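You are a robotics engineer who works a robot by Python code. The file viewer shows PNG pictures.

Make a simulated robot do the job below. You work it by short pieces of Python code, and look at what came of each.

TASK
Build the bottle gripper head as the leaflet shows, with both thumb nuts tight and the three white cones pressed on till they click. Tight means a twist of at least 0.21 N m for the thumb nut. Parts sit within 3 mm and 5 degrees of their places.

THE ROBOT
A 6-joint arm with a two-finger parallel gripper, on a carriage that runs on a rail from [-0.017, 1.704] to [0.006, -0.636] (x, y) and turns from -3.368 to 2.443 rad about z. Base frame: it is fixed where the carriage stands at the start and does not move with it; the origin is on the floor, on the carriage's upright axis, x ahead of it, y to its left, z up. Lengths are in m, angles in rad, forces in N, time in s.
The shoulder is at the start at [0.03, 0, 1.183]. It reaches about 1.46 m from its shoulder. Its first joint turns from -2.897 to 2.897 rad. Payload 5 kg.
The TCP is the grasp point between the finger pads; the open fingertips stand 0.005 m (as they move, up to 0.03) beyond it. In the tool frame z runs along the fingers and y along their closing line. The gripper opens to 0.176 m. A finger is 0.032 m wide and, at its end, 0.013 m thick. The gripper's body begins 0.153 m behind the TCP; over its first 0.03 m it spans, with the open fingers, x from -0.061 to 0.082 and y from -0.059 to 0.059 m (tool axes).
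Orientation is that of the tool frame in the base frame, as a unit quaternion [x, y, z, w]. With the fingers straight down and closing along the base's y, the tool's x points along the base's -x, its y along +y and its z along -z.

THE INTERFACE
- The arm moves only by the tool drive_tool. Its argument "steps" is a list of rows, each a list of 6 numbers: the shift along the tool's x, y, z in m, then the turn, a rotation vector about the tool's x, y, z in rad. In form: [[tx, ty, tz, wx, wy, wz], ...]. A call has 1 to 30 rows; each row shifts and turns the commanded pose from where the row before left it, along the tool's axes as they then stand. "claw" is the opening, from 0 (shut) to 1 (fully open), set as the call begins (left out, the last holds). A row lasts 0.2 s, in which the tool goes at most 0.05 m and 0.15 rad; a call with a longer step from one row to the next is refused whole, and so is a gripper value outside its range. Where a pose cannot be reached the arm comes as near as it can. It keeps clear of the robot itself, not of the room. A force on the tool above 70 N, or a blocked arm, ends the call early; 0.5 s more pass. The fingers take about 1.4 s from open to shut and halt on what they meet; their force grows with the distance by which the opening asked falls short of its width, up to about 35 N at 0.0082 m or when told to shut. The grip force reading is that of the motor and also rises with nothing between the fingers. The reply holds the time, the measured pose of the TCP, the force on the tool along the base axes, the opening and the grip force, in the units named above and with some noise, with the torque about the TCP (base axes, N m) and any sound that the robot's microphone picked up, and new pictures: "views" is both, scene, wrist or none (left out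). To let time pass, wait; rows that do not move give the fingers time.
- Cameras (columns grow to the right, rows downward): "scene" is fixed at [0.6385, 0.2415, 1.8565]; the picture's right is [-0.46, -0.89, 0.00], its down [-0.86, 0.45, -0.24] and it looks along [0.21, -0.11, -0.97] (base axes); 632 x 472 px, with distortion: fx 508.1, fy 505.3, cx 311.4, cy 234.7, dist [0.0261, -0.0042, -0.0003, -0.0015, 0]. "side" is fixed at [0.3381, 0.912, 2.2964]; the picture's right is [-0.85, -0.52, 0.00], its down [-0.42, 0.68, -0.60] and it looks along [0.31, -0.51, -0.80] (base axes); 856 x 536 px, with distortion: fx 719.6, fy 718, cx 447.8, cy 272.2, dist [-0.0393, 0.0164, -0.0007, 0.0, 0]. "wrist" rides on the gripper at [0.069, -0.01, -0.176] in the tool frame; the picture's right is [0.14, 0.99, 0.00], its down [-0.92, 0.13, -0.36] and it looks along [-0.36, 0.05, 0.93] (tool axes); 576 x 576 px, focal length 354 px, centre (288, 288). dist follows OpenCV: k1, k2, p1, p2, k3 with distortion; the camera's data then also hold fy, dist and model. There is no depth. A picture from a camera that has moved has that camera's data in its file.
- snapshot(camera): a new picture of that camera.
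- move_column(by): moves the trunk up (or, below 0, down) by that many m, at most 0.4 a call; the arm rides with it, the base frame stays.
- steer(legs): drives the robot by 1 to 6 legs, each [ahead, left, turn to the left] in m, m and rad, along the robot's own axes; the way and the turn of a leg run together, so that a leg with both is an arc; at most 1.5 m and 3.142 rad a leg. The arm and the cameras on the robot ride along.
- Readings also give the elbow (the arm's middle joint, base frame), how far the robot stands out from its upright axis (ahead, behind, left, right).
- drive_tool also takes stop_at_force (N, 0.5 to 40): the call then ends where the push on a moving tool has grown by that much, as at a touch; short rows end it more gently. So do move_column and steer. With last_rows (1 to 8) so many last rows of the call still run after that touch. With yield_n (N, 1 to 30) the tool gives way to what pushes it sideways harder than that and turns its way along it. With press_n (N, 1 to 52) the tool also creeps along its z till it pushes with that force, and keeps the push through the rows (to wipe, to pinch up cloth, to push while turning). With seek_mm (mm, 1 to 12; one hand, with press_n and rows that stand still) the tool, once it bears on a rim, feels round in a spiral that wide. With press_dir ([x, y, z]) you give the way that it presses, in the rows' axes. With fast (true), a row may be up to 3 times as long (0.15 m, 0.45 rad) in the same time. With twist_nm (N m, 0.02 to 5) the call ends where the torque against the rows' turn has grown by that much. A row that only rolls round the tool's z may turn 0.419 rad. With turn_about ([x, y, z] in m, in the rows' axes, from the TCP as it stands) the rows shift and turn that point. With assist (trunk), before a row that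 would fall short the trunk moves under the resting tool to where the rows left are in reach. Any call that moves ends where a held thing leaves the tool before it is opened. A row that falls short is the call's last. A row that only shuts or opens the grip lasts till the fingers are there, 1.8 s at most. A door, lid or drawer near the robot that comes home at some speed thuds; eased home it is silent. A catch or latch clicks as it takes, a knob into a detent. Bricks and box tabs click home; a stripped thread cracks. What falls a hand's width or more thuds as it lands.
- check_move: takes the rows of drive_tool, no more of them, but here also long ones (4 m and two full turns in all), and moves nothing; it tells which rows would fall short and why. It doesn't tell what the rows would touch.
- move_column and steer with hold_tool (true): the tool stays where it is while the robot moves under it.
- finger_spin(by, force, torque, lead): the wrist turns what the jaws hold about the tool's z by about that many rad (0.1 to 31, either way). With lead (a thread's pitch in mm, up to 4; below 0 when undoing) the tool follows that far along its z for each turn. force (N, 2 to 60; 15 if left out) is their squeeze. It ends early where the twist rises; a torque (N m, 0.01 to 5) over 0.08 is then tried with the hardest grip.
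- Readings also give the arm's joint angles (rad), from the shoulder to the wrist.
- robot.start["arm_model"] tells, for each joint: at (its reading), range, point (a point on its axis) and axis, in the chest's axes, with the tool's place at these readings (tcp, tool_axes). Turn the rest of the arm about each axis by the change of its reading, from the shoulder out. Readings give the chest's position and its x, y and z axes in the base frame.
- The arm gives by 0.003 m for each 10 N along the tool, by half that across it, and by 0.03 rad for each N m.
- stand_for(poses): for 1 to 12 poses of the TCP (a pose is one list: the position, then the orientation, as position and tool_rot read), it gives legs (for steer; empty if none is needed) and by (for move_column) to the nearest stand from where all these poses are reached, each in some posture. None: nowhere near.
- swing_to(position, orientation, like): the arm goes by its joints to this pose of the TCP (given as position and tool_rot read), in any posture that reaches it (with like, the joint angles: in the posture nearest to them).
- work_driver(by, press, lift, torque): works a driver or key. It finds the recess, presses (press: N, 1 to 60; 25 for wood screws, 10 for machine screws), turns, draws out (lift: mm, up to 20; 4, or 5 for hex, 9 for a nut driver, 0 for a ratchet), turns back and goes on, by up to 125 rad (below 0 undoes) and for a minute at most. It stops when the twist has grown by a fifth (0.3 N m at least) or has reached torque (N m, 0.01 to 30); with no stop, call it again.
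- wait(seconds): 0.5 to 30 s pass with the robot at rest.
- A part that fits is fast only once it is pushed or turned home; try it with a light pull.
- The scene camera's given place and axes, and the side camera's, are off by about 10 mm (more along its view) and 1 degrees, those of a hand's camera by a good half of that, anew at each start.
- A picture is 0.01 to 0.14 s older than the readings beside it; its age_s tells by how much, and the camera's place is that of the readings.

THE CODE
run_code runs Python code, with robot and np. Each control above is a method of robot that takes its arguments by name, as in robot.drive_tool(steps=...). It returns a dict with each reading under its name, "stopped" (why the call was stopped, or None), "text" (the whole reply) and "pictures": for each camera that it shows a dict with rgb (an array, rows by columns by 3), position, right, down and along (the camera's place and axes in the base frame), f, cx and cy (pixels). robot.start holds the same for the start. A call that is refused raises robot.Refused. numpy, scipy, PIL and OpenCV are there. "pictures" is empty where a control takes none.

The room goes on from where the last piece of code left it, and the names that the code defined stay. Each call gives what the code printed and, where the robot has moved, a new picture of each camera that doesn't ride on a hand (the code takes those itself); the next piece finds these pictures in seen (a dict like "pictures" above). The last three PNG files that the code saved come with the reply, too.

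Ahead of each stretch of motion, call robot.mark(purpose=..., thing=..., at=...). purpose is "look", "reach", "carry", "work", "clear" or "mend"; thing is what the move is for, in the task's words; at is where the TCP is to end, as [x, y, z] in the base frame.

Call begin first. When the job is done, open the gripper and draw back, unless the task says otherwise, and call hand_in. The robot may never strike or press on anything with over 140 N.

Request:
begin()

```text
The code runs in /workdir/runs/start0.
time_s: 0.0
position: [0.6302, -0.1443, 1.1419]
tool_rot: [0.001, 1.0, 0.0, 0.0]
ft_force: [0.1, -0.9, 0.2]
ft_torque: [0.02, 0.01, 0.01]
finger_gap: 0.1761
finger_force: 0.1
joint angles: [0.236, 0.339, 0.0, 2.035, 0.0, 0.77, -0.236]
elbow: [0.2794, -0.0624, 1.779]
trunk travel left (down, up): [-0.15, 0.2]
robot x, y, heading: [0.0014, -0.0028, 0.0]
stands out: [0.696, 0.247, 1.935, 0.867]
chest position: [0.0003, 0.0002, 1.1827]
chest axes: [[1.0, 0.0, 0.0], [0.0, 1.0, 0.0], [0.0, 0.0, 1.0]]
at 0 s; pictures: scene, side
```

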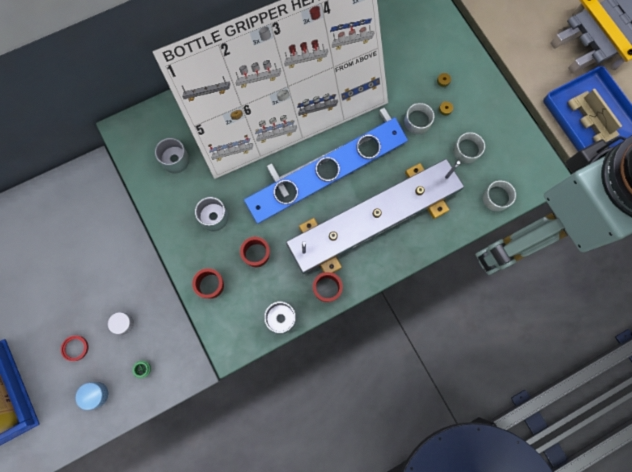

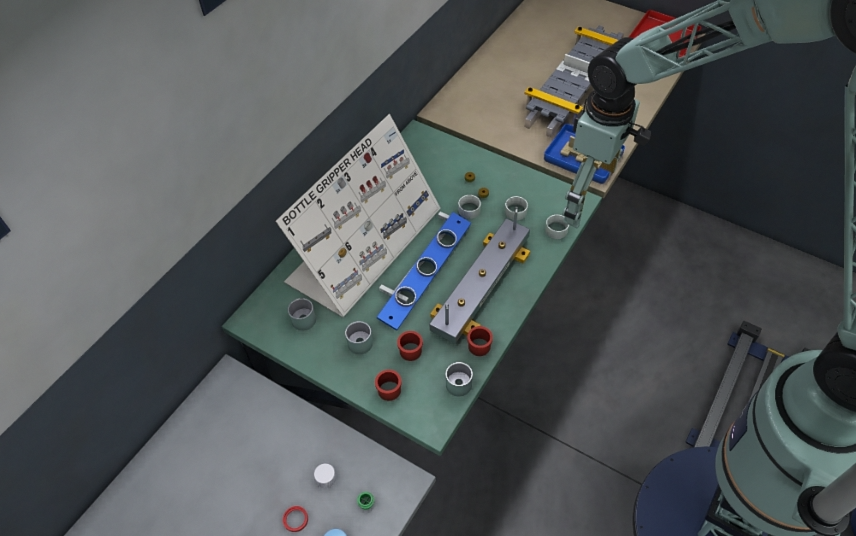

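```python
import numpy as np, cv2, json
from PIL import Image
print(robot.start.keys())
for k,v in robot.start.items():
    if k!='pictures': print(k, v)
for k,v in robot.start['pictures'].items():
    print(k, {a:b for a,b in v.items() if a!='rgb'}, v['rgb'].shape)
def save(name,rgb,box=None,s=1):
    im=Image.fromarray(np.asarray(rgb).astype(np.uint8))
    if box: im=im.crop(box)
    if s!=1: im=im.resize((int(im.width*s),int(im.height*s)),Image.LANCZOS)
    im.save(name)
sc=robot.start['pictures']['scene']; sd=robot.start['pictures']['side']
save('a.png',sc['rgb'],(140,0,410,190),5)
save('b.png',sd['rgb'],(265,100,455,330),5)
w=robot.snapshot(camera='wrist')
print(w.keys())
save('c.png',w['pictures']['wrist']['rgb'],None,1.5)
```

```text
dict_keys(['stopped', 'text', 'time_s', 'position', 'tool_rot', 'ft_force', 'ft_torque', 'finger_gap', 'finger_force', 'joint angles', 'elbow', 'trunk travel left (down, up)', 'robot x, y, heading', 'stands out', 'chest position', 'chest axes', 'pictures', 'arm_model'])
stopped None
text time_s: 0.0
position: [0.6302, -0.1443, 1.1419]
tool_rot: [0.001, 1.0, 0.0, 0.0]
ft_force: [0.1, -0.9, 0.2]
ft_torque: [0.02, 0.01, 0.01]
finger_gap: 0.1761
finger_force: 0.1
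joint angles: [0.236, 0.339, 0.0, 2.035, 0.0, 0.77, -0.236]
elbow: [0.2794, -0.0624, 1.779]
trunk travel left (down, up): [-0.15, 0.2]
robot x, y, heading: [0.0014, -0.0028, 0.0]
stands out: [0.696, 0.247, 1.935, 0.867]
chest position: [0.0003, 0.0002, 1.1827]
chest axes: [[1.0, 0.0, 0.0], [0.0, 1.0, 0.0], [0.0, 0.0, 1.0]]
time_s 0.0
position [0.6302, -0.1443, 1.1419]
tool_rot [0.001, 1.0, 0.0, 0.0]
ft_force [0.1, -0.9, 0.2]
ft_torque [0.02, 0.01, 0.01]
finger_gap 0.1761
finger_force 0.1
joint angles [0.236, 0.339, 0.0, 2.035, 0.0, 0.77, -0.236]
elbow [0.2794, -0.0624, 1.779]
trunk travel left (down, up) [-0.15, 0.2]
robot x, y, heading [0.0014, -0.0028, 0.0]
stands out [0.696, 0.247, 1.935, 0.867]
chest position [0.0003, 0.0002, 1.1827]
chest axes [[1.0, 0.0, 0.0], [0.0, 1.0, 0.0], [0.0, 0.0, 1.0]]
arm_model {'at': [0.23614, 0.33772, 0.0, 2.03418, 0.0, 0.76969, -0.23614], 'range': [[-2.86234, 2.86234], [-1.46608, 2.05949], [0.0, 0.0], [0.03491, 2.56563], [-2.86234, 2.86234], [-2.00713, 2.00713], [-3.00197, 3.00197]], 'point': [[0.03, 0.0, -0.178], [0.03, 0.0, 0.0], [0.0928, -0.0151, 0.1839], [0.2806, -0.0603, 0.598], [0.4138, -0.0923, 0.5212], [0.6303, -0.1444, 0.2915], [0.6303, -0.1444, 0.2215]], 'axis': [[0.0, 0.0, -1.0], [0.2339, 0.9723, 0.0], [0.0, 0.0, 0.0], [0.2339, 0.9723, 0.0], [0.6766, -0.1628, -0.7182], [0.2339, 0.9723, 0.0], [-0.0001, 0.0, -1.0]], 'slides': [False, False, False, False, False, False, False], 'tcp': [0.6302, -0.1444, -0.0415], 'tool_axes': [[-1.0, -0.0001, 0.0001], [-0.0001, 1.0, 0.0], [-0.0001, 0.0, -1.0]]}
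scene {'position': array([0.6385, 0.2415, 1.8565]), 'right': array([-0.4605, -0.8877,  0.    ]), 'down': array([-0.8627,  0.4476, -0.2354]), 'along': array([ 0.209 , -0.1084, -0.9719]), 'f': 508.1, 'cx': 311.4, 'cy': 234.7, 'fy': 505.3, 'dist': array([ 0.0261, -0.0042, -0.0003, -0.0015,  0.    ]), 'model': 'radial', 'age_s': 0.11} (472, 632, 3)
wrist {'position': array([ 0.5615, -0.1548,  1.3183]), 'right': array([-1.387e-01,  9.903e-01, -3.000e-04]), 'down': array([0.9231, 0.1294, 0.3621]), 'along': array([ 0.3587,  0.0499, -0.9321]), 'f': 354.1, 'cx': 288.0, 'cy': 288.0, 'age_s': 0.034} (576, 576, 3)
side {'position': array([0.3381, 0.912 , 2.2964]), 'right': array([-0.8512, -0.5248,  0.    ]), 'down': array([-0.4208,  0.6825, -0.5975]), 'along': array([ 0.3136, -0.5086, -0.8019]), 'f': 719.6, 'cx': 447.8, 'cy': 272.2, 'fy': 718.0, 'dist': array([-0.0393,  0.0164, -0.0007,  0.    ,  0.    ]), 'model': 'radial', 'age_s': 0.056} (536, 856, 3)
dict_keys(['stopped', 'text', 'taken', 'pictures'])
at 0 s; pictures: a.png, b.png, c.png
```

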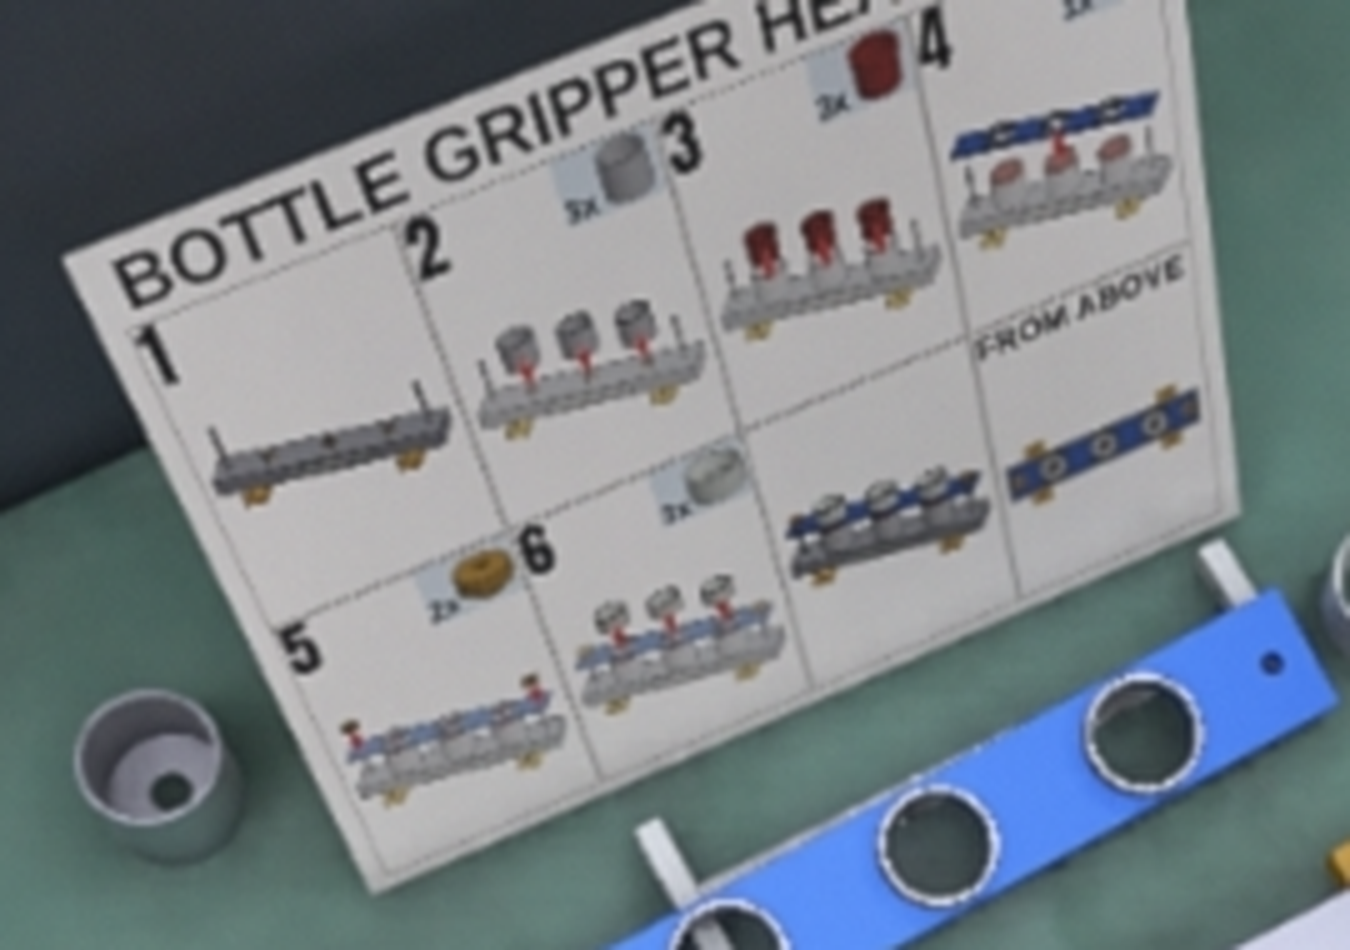

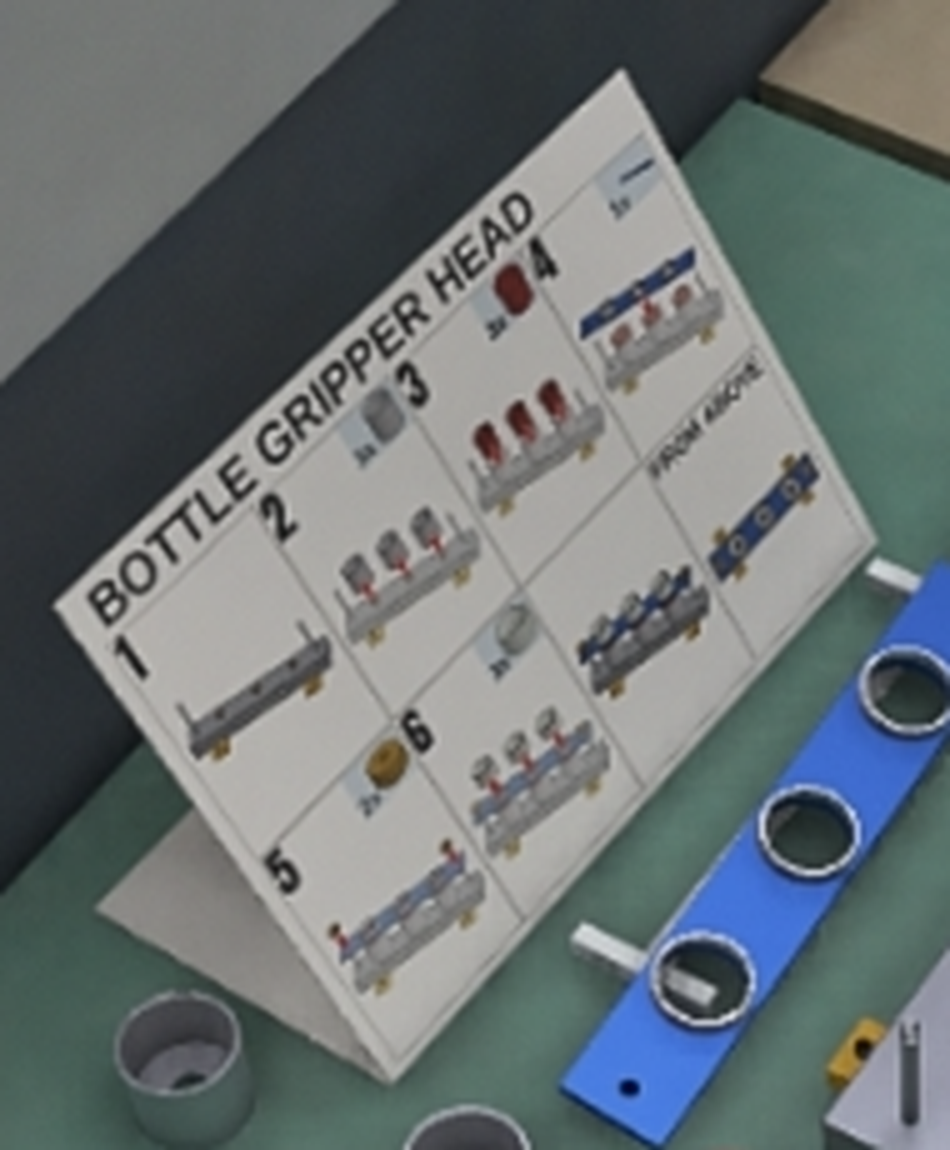

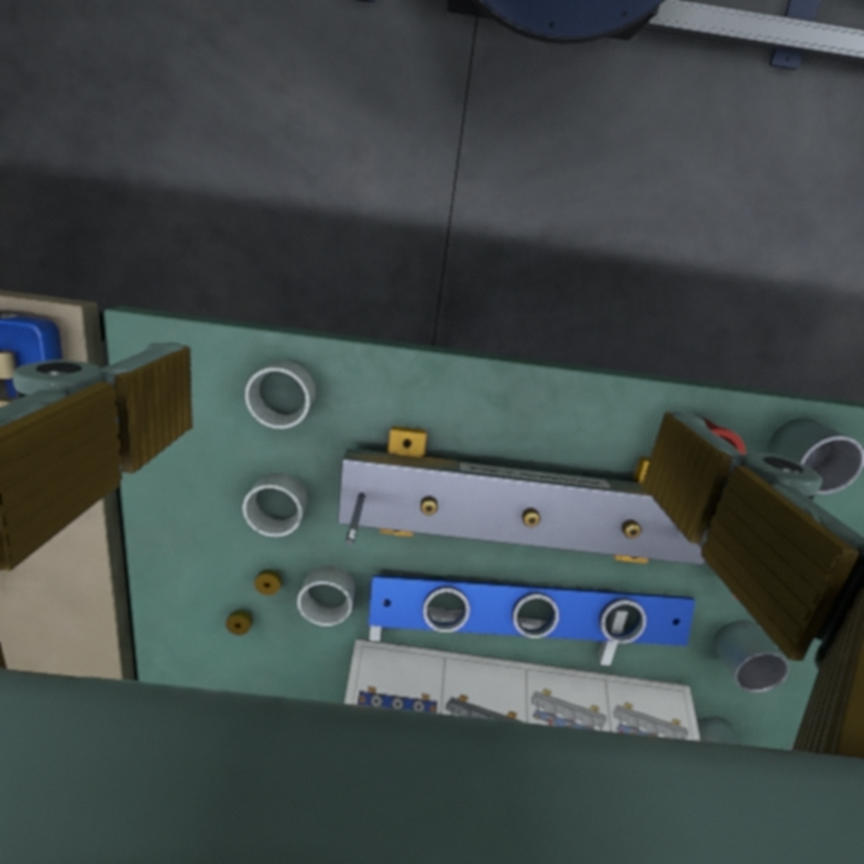

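```python
wr=w['pictures']['wrist']
save('a.png',sc['rgb'],(140,120,380,350),5)
save('b.png',sc['rgb'],(330,50,540,260),5)
save('c.png',sd['rgb'],(275,160,590,420),4)
```

```text
at 0 s; pictures: a.png, b.png, c.png
```

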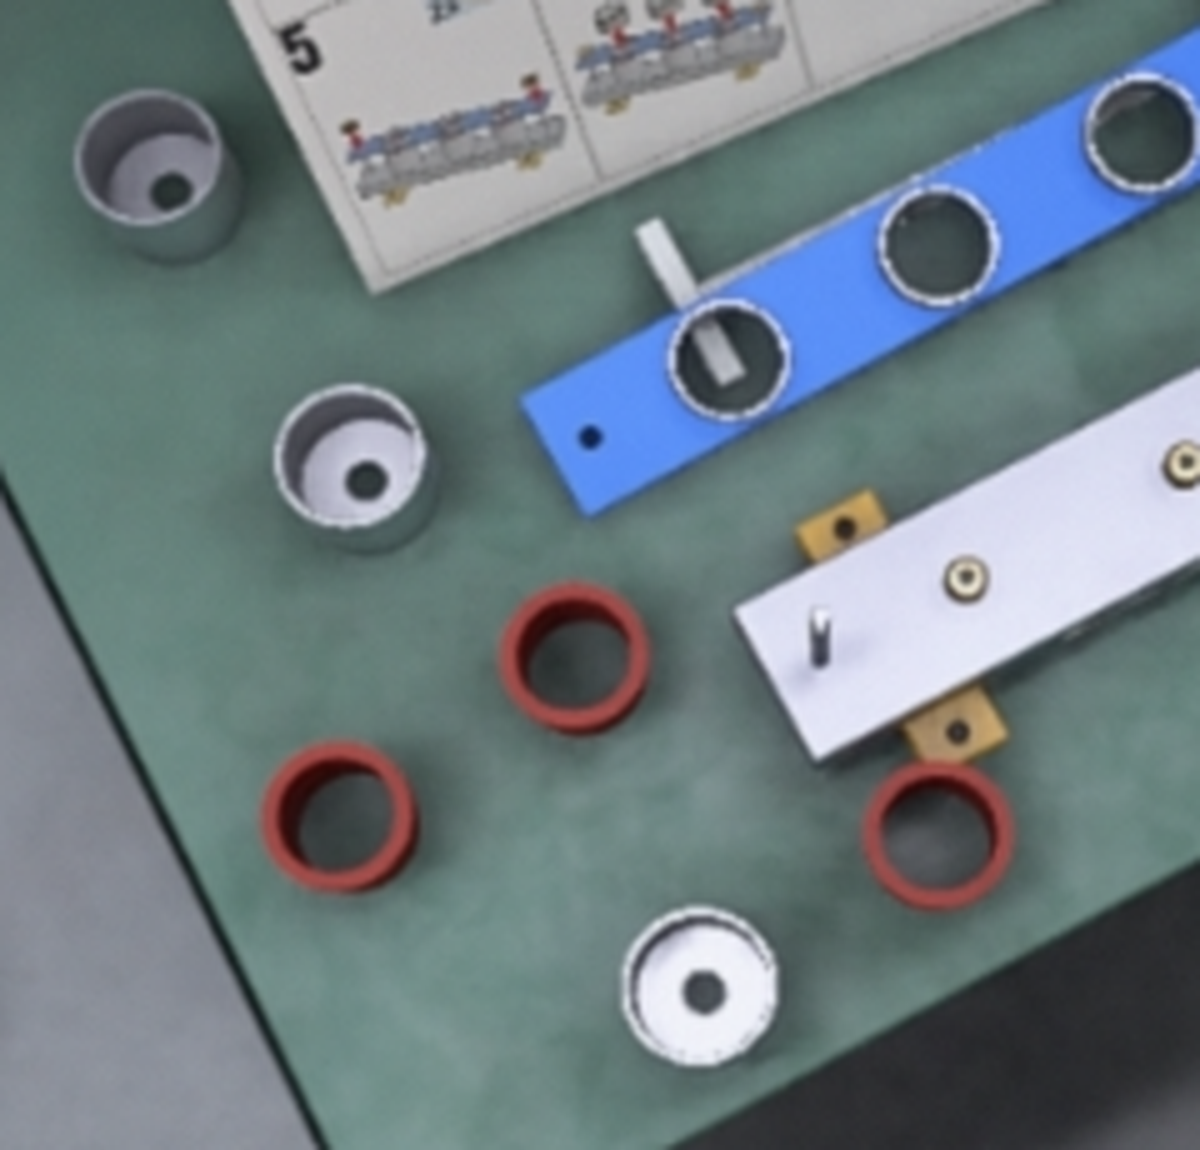

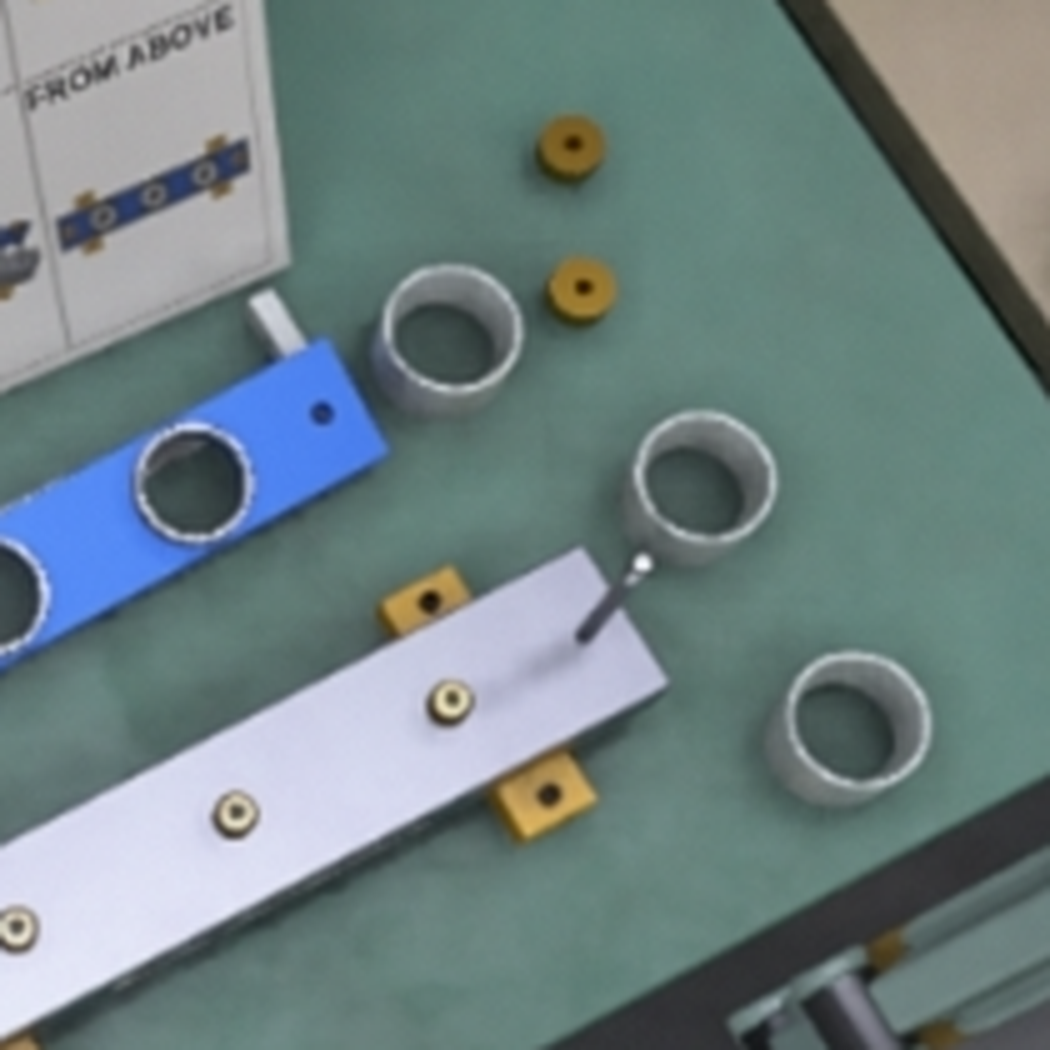

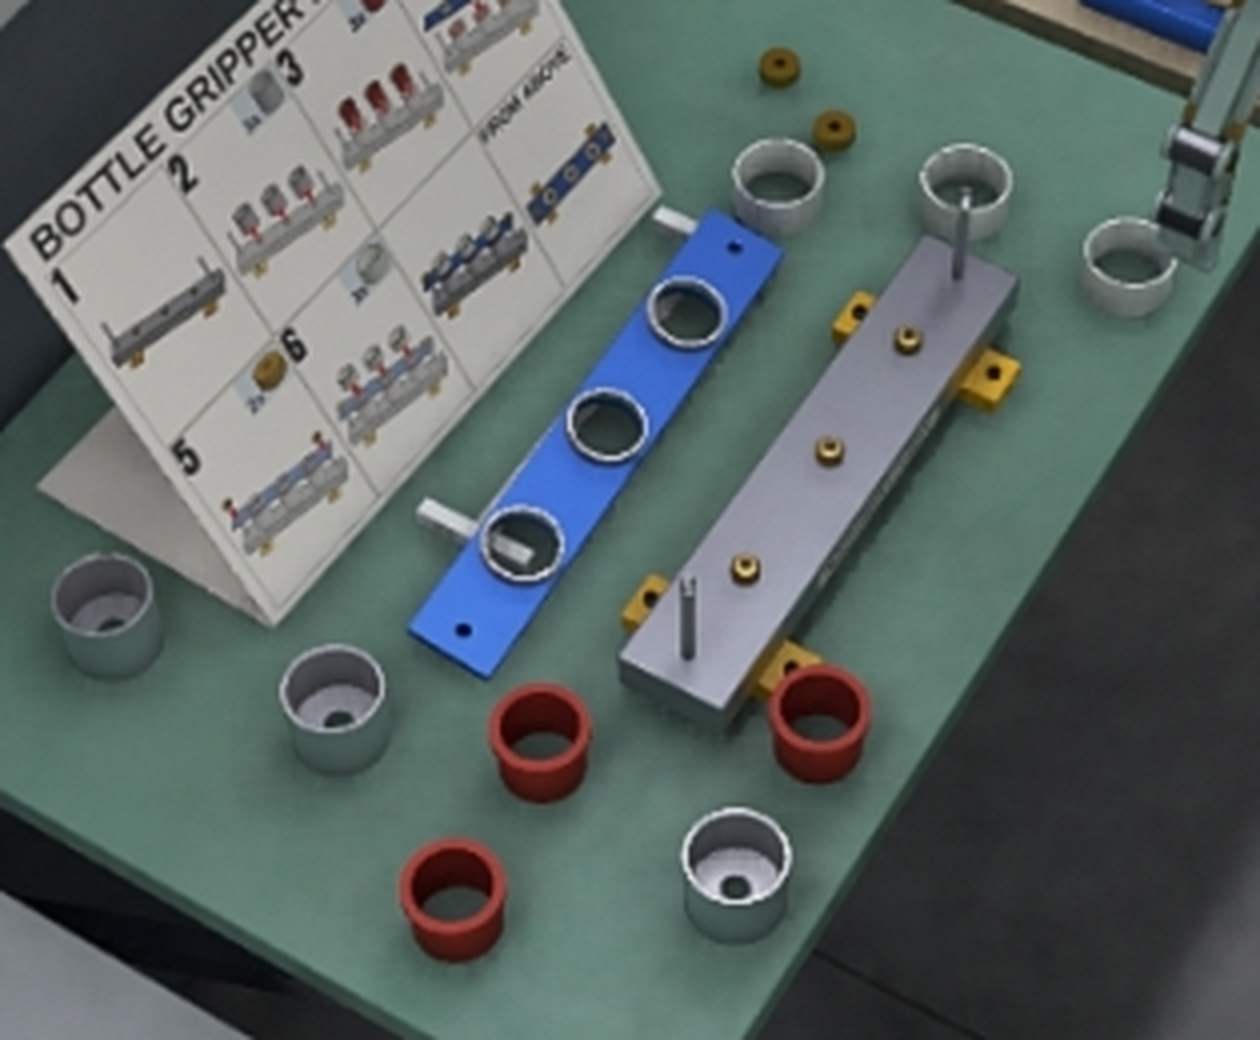

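```python
def avg(cam,n=10):
    ps=[robot.snapshot(camera=cam)['pictures'][cam] for i in range(n)]
    p=dict(ps[-1]); p['rgb']=np.mean([q['rgb'].astype(float) for q in ps],0)
    return p
SC=avg('scene'); SD=avg('side'); W0=avg('wrist')
print(np.std(SC['rgb']-sc['rgb']))
def gsave(name,p,box,s,step=10,gam=1.0,pts=None):
    rgb=np.clip(p['rgb'],0,255)
    rgb=(255*(rgb/255)**gam).astype(np.uint8)
    x0,y0,x1,y1=box
    im=cv2.resize(rgb[y0:y1,x0:x1],None,fx=s,fy=s,interpolation=cv2.INTER_CUBIC)
    im=np.ascontiguousarray(im)
    if step:
        for x in range((x0//step+1)*step,x1,step):
            X=int((x-x0+.5)*s); cv2.line(im,(X,0),(X,8),(255,255,0),1); cv2.putText(im,str(x),(X-12,20),0,0.4,(255,255,0),1)
        for y in range((y0//step+1)*step,y1,step):
            Y=int((y-y0+.5)*s); cv2.line(im,(0,Y),(8,Y),(255,255,0),1); cv2.putText(im,str(y),(10,Y+4),0,0.4,(255,255,0),1)
    if pts is not None:
        for q in pts:
            cv2.circle(im,(int(round((q[0]-x0+.5)*s-.5)),int(round((q[1]-y0+.5)*s-.5))),1,(0,255,0),-1)
    Image.fromarray(im).save(name)
gsave('a.png',SC,(150,0,400,185),6,0)
gsave('b.png',W0,(130,220,576,500),3,20,0.8)
gsave('c.png',SD,(365,195,485,340),8,10,0.8)
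print({a:b for a,b in W0.items() if a!='rgb'})
```

```text
0.8031293266348525
{'position': array([ 0.5615, -0.1548,  1.3183]), 'right': array([-1.387e-01,  9.903e-01, -3.000e-04]), 'down': array([0.9231, 0.1294, 0.3621]), 'along': array([ 0.3587,  0.0499, -0.9321]), 'f': 354.1, 'cx': 288.0, 'cy': 288.0, 'age_s': 0.034}
at 0 s; pictures: a.png, b.png, c.png
```

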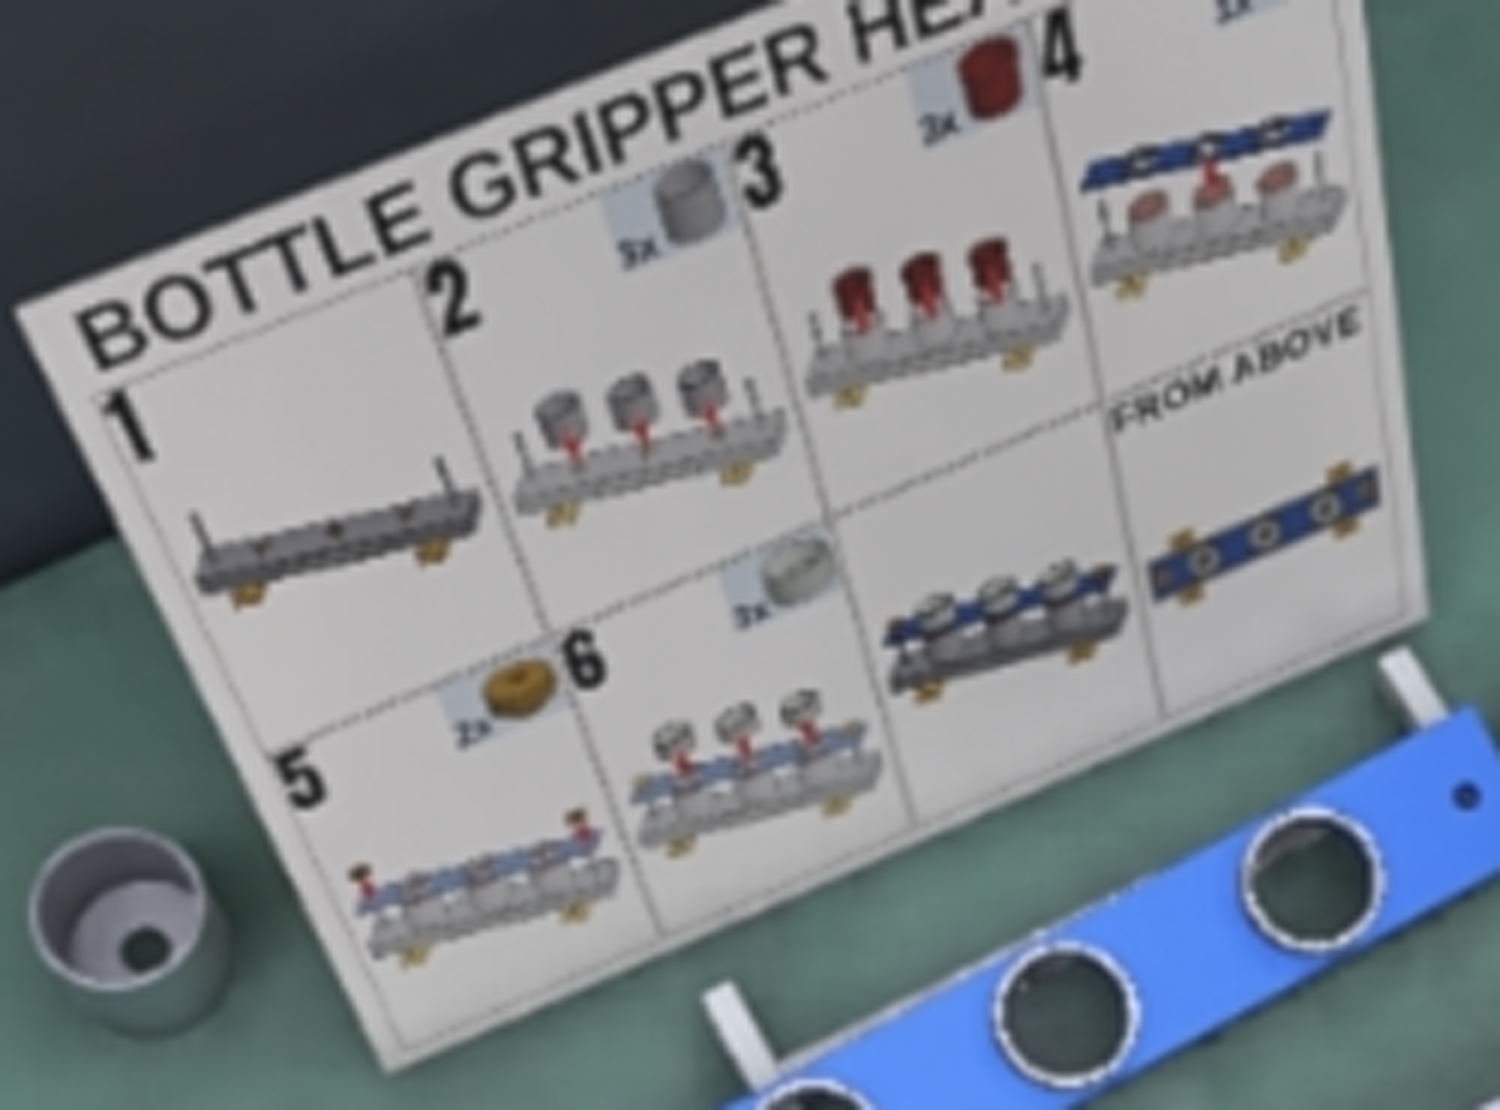

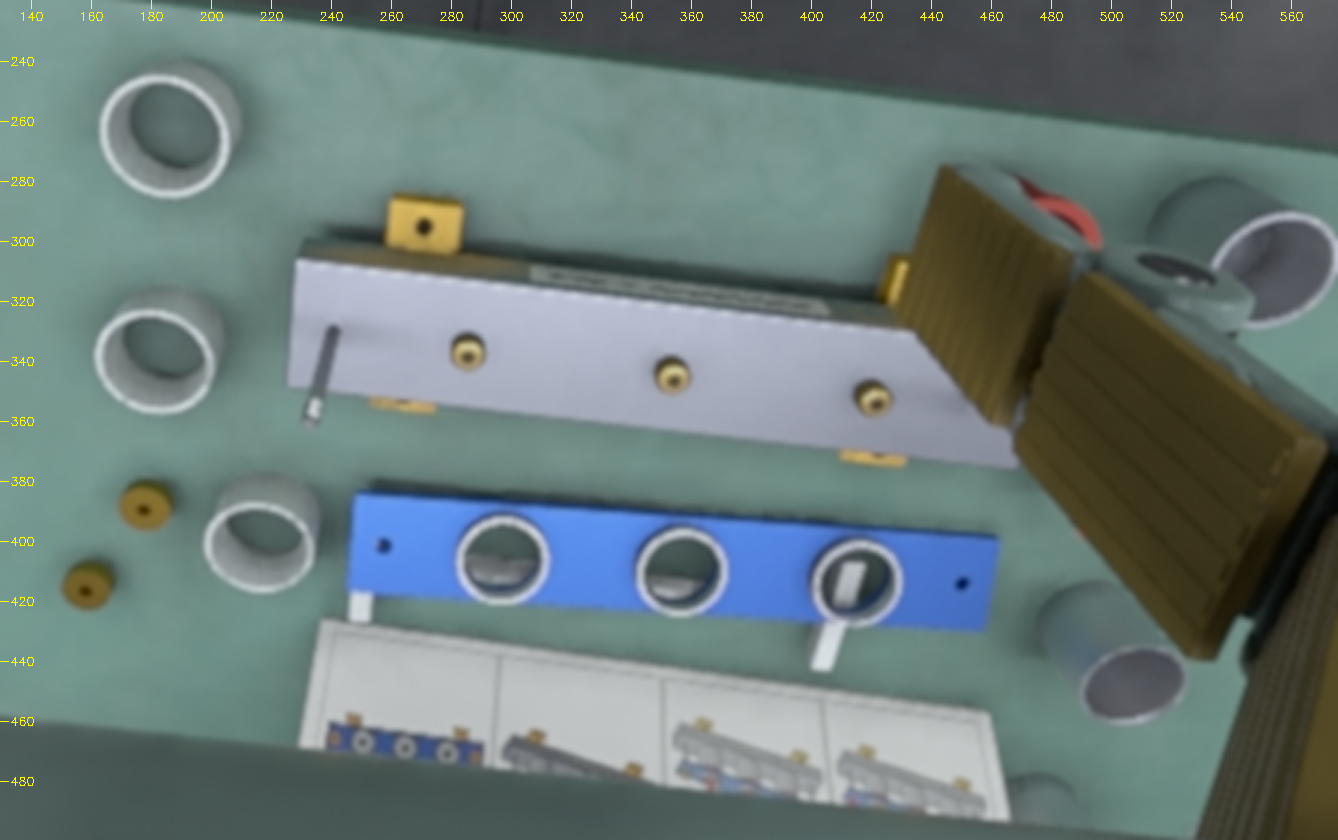

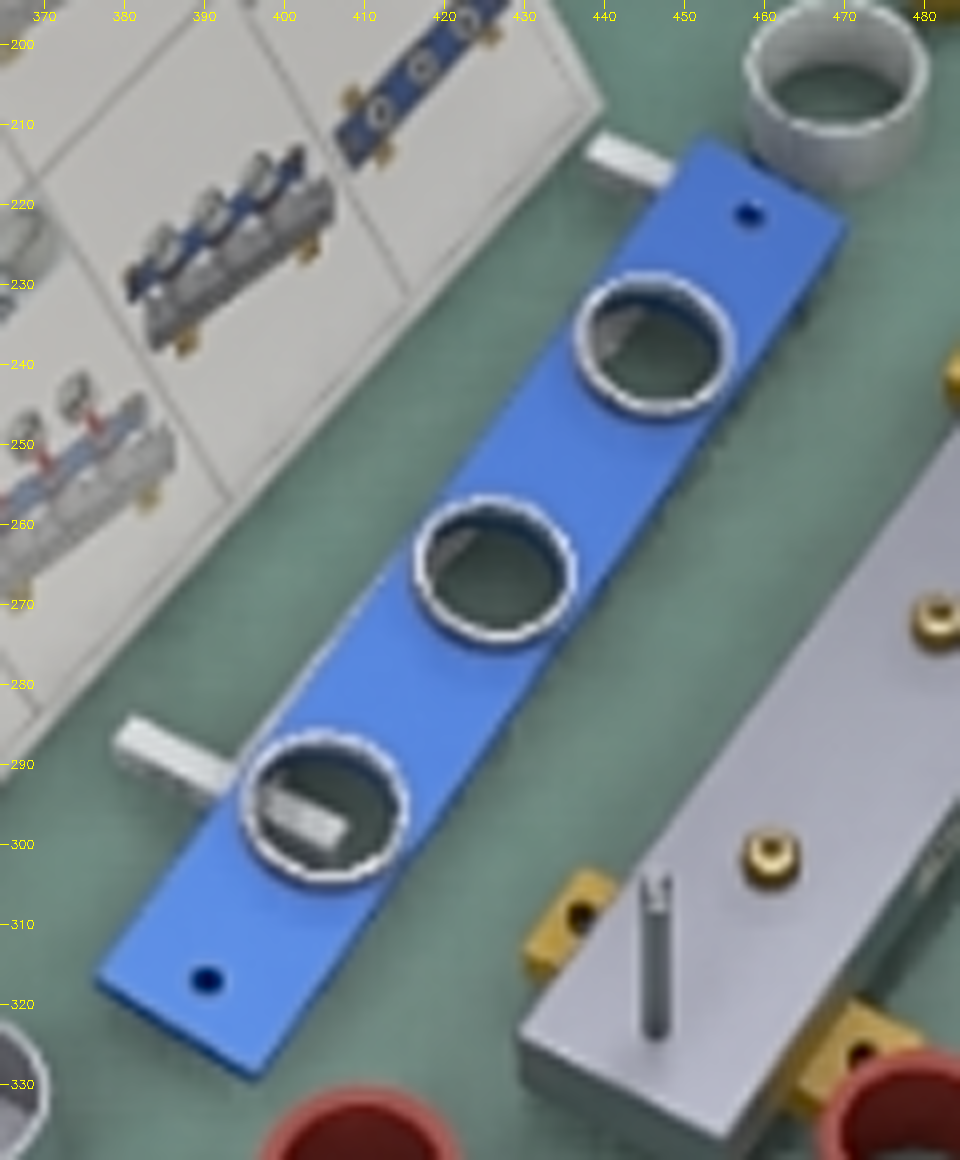

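```python
gsave('a.png',SC,(235,160,385,310),8,10,1)
gsave('b.png',SC,(345,65,525,225),7,10,1)
gsave('c.png',SD,(420,165,580,345),7,10,.8)
```

```text
at 0 s; pictures: a.png, b.png, c.png
```

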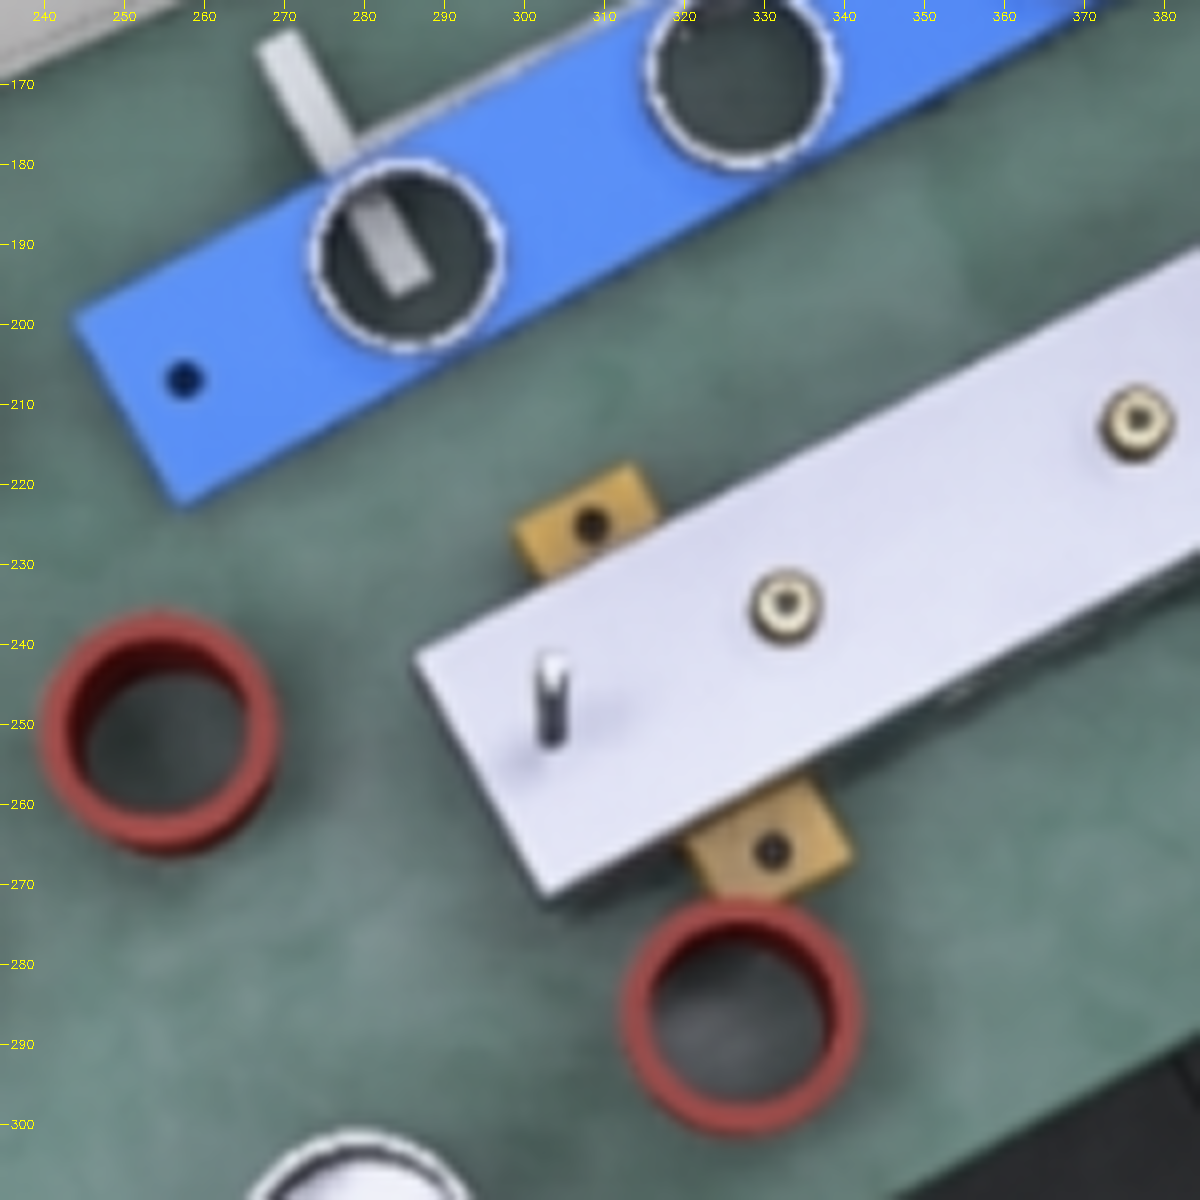

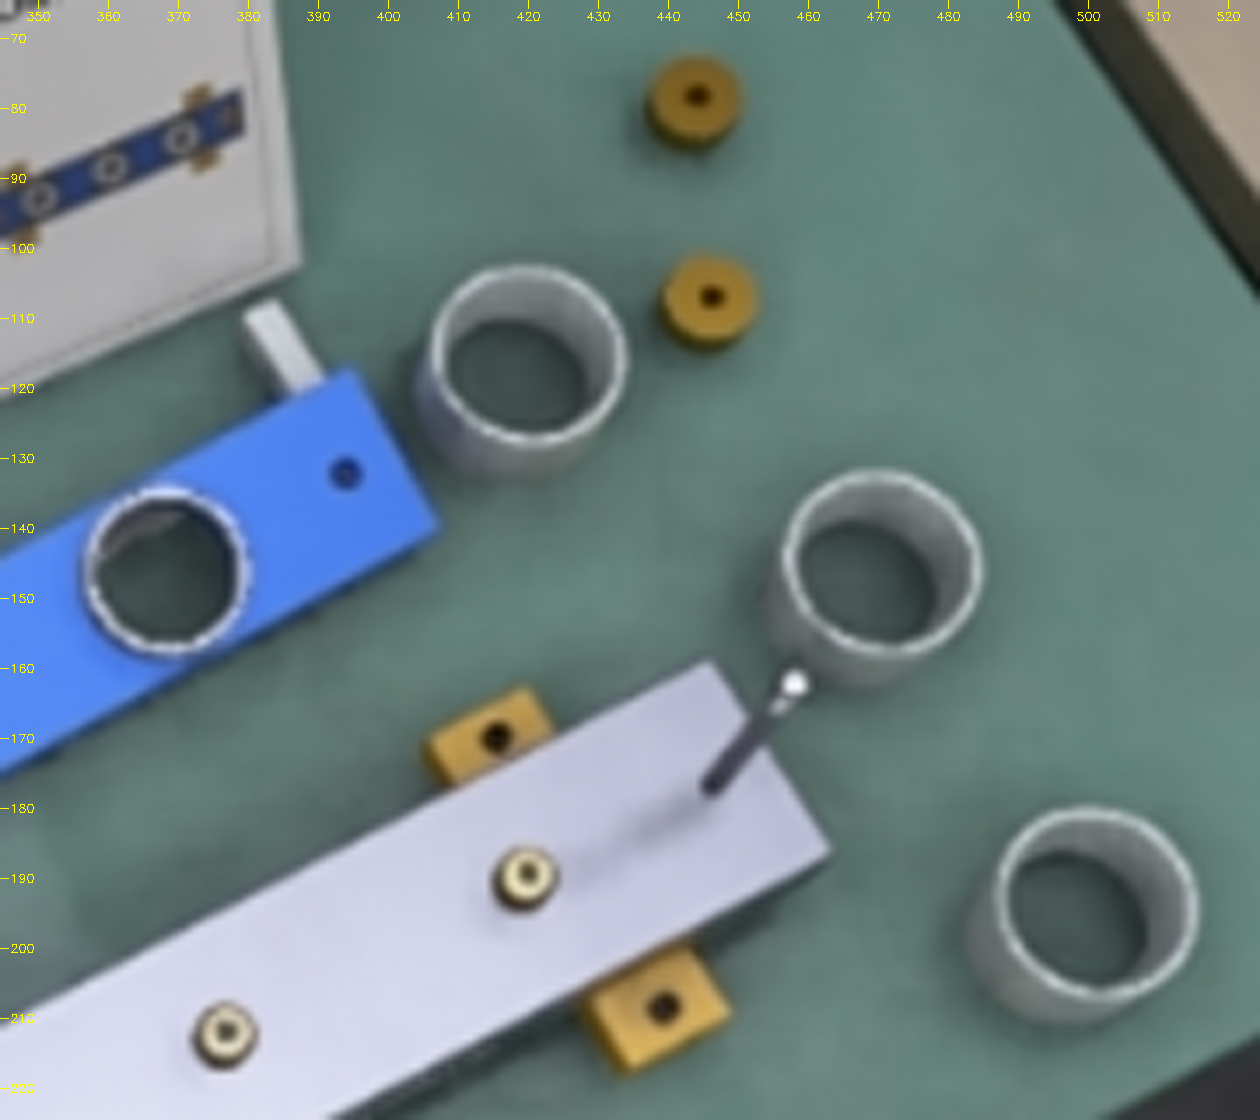

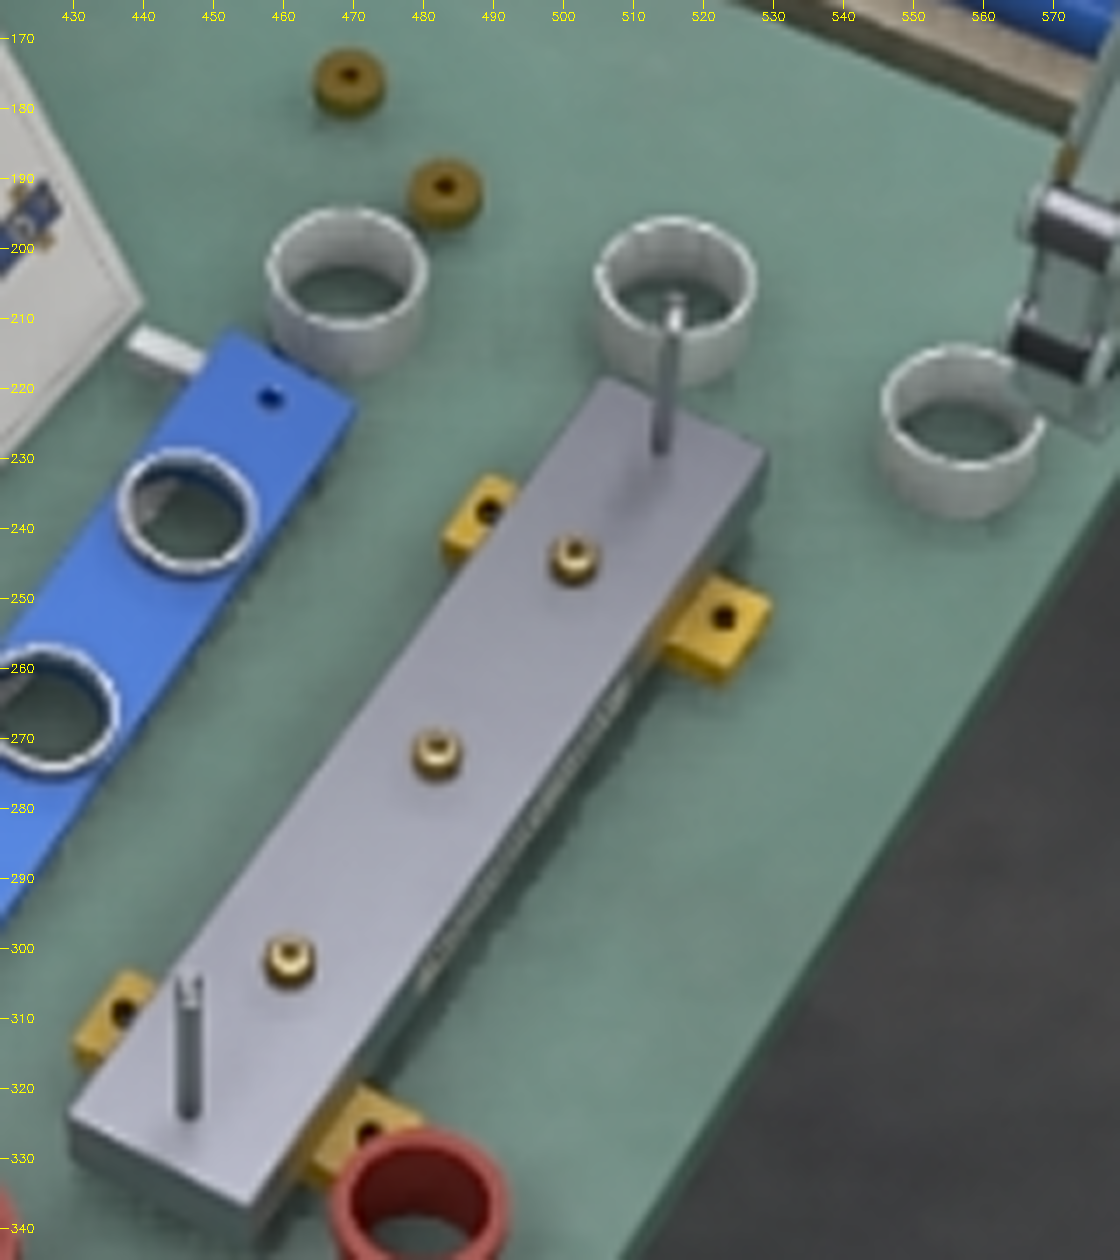

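```python
gsave('a.png',W0,(140,230,330,440),6,10,.8)
gsave('b.png',W0,(320,270,576,480),5,10,.8)
gsave('c.png',SD,(280,290,505,410),6,10,.8)
```

```text
at 0 s; pictures: a.png, b.png, c.png
```

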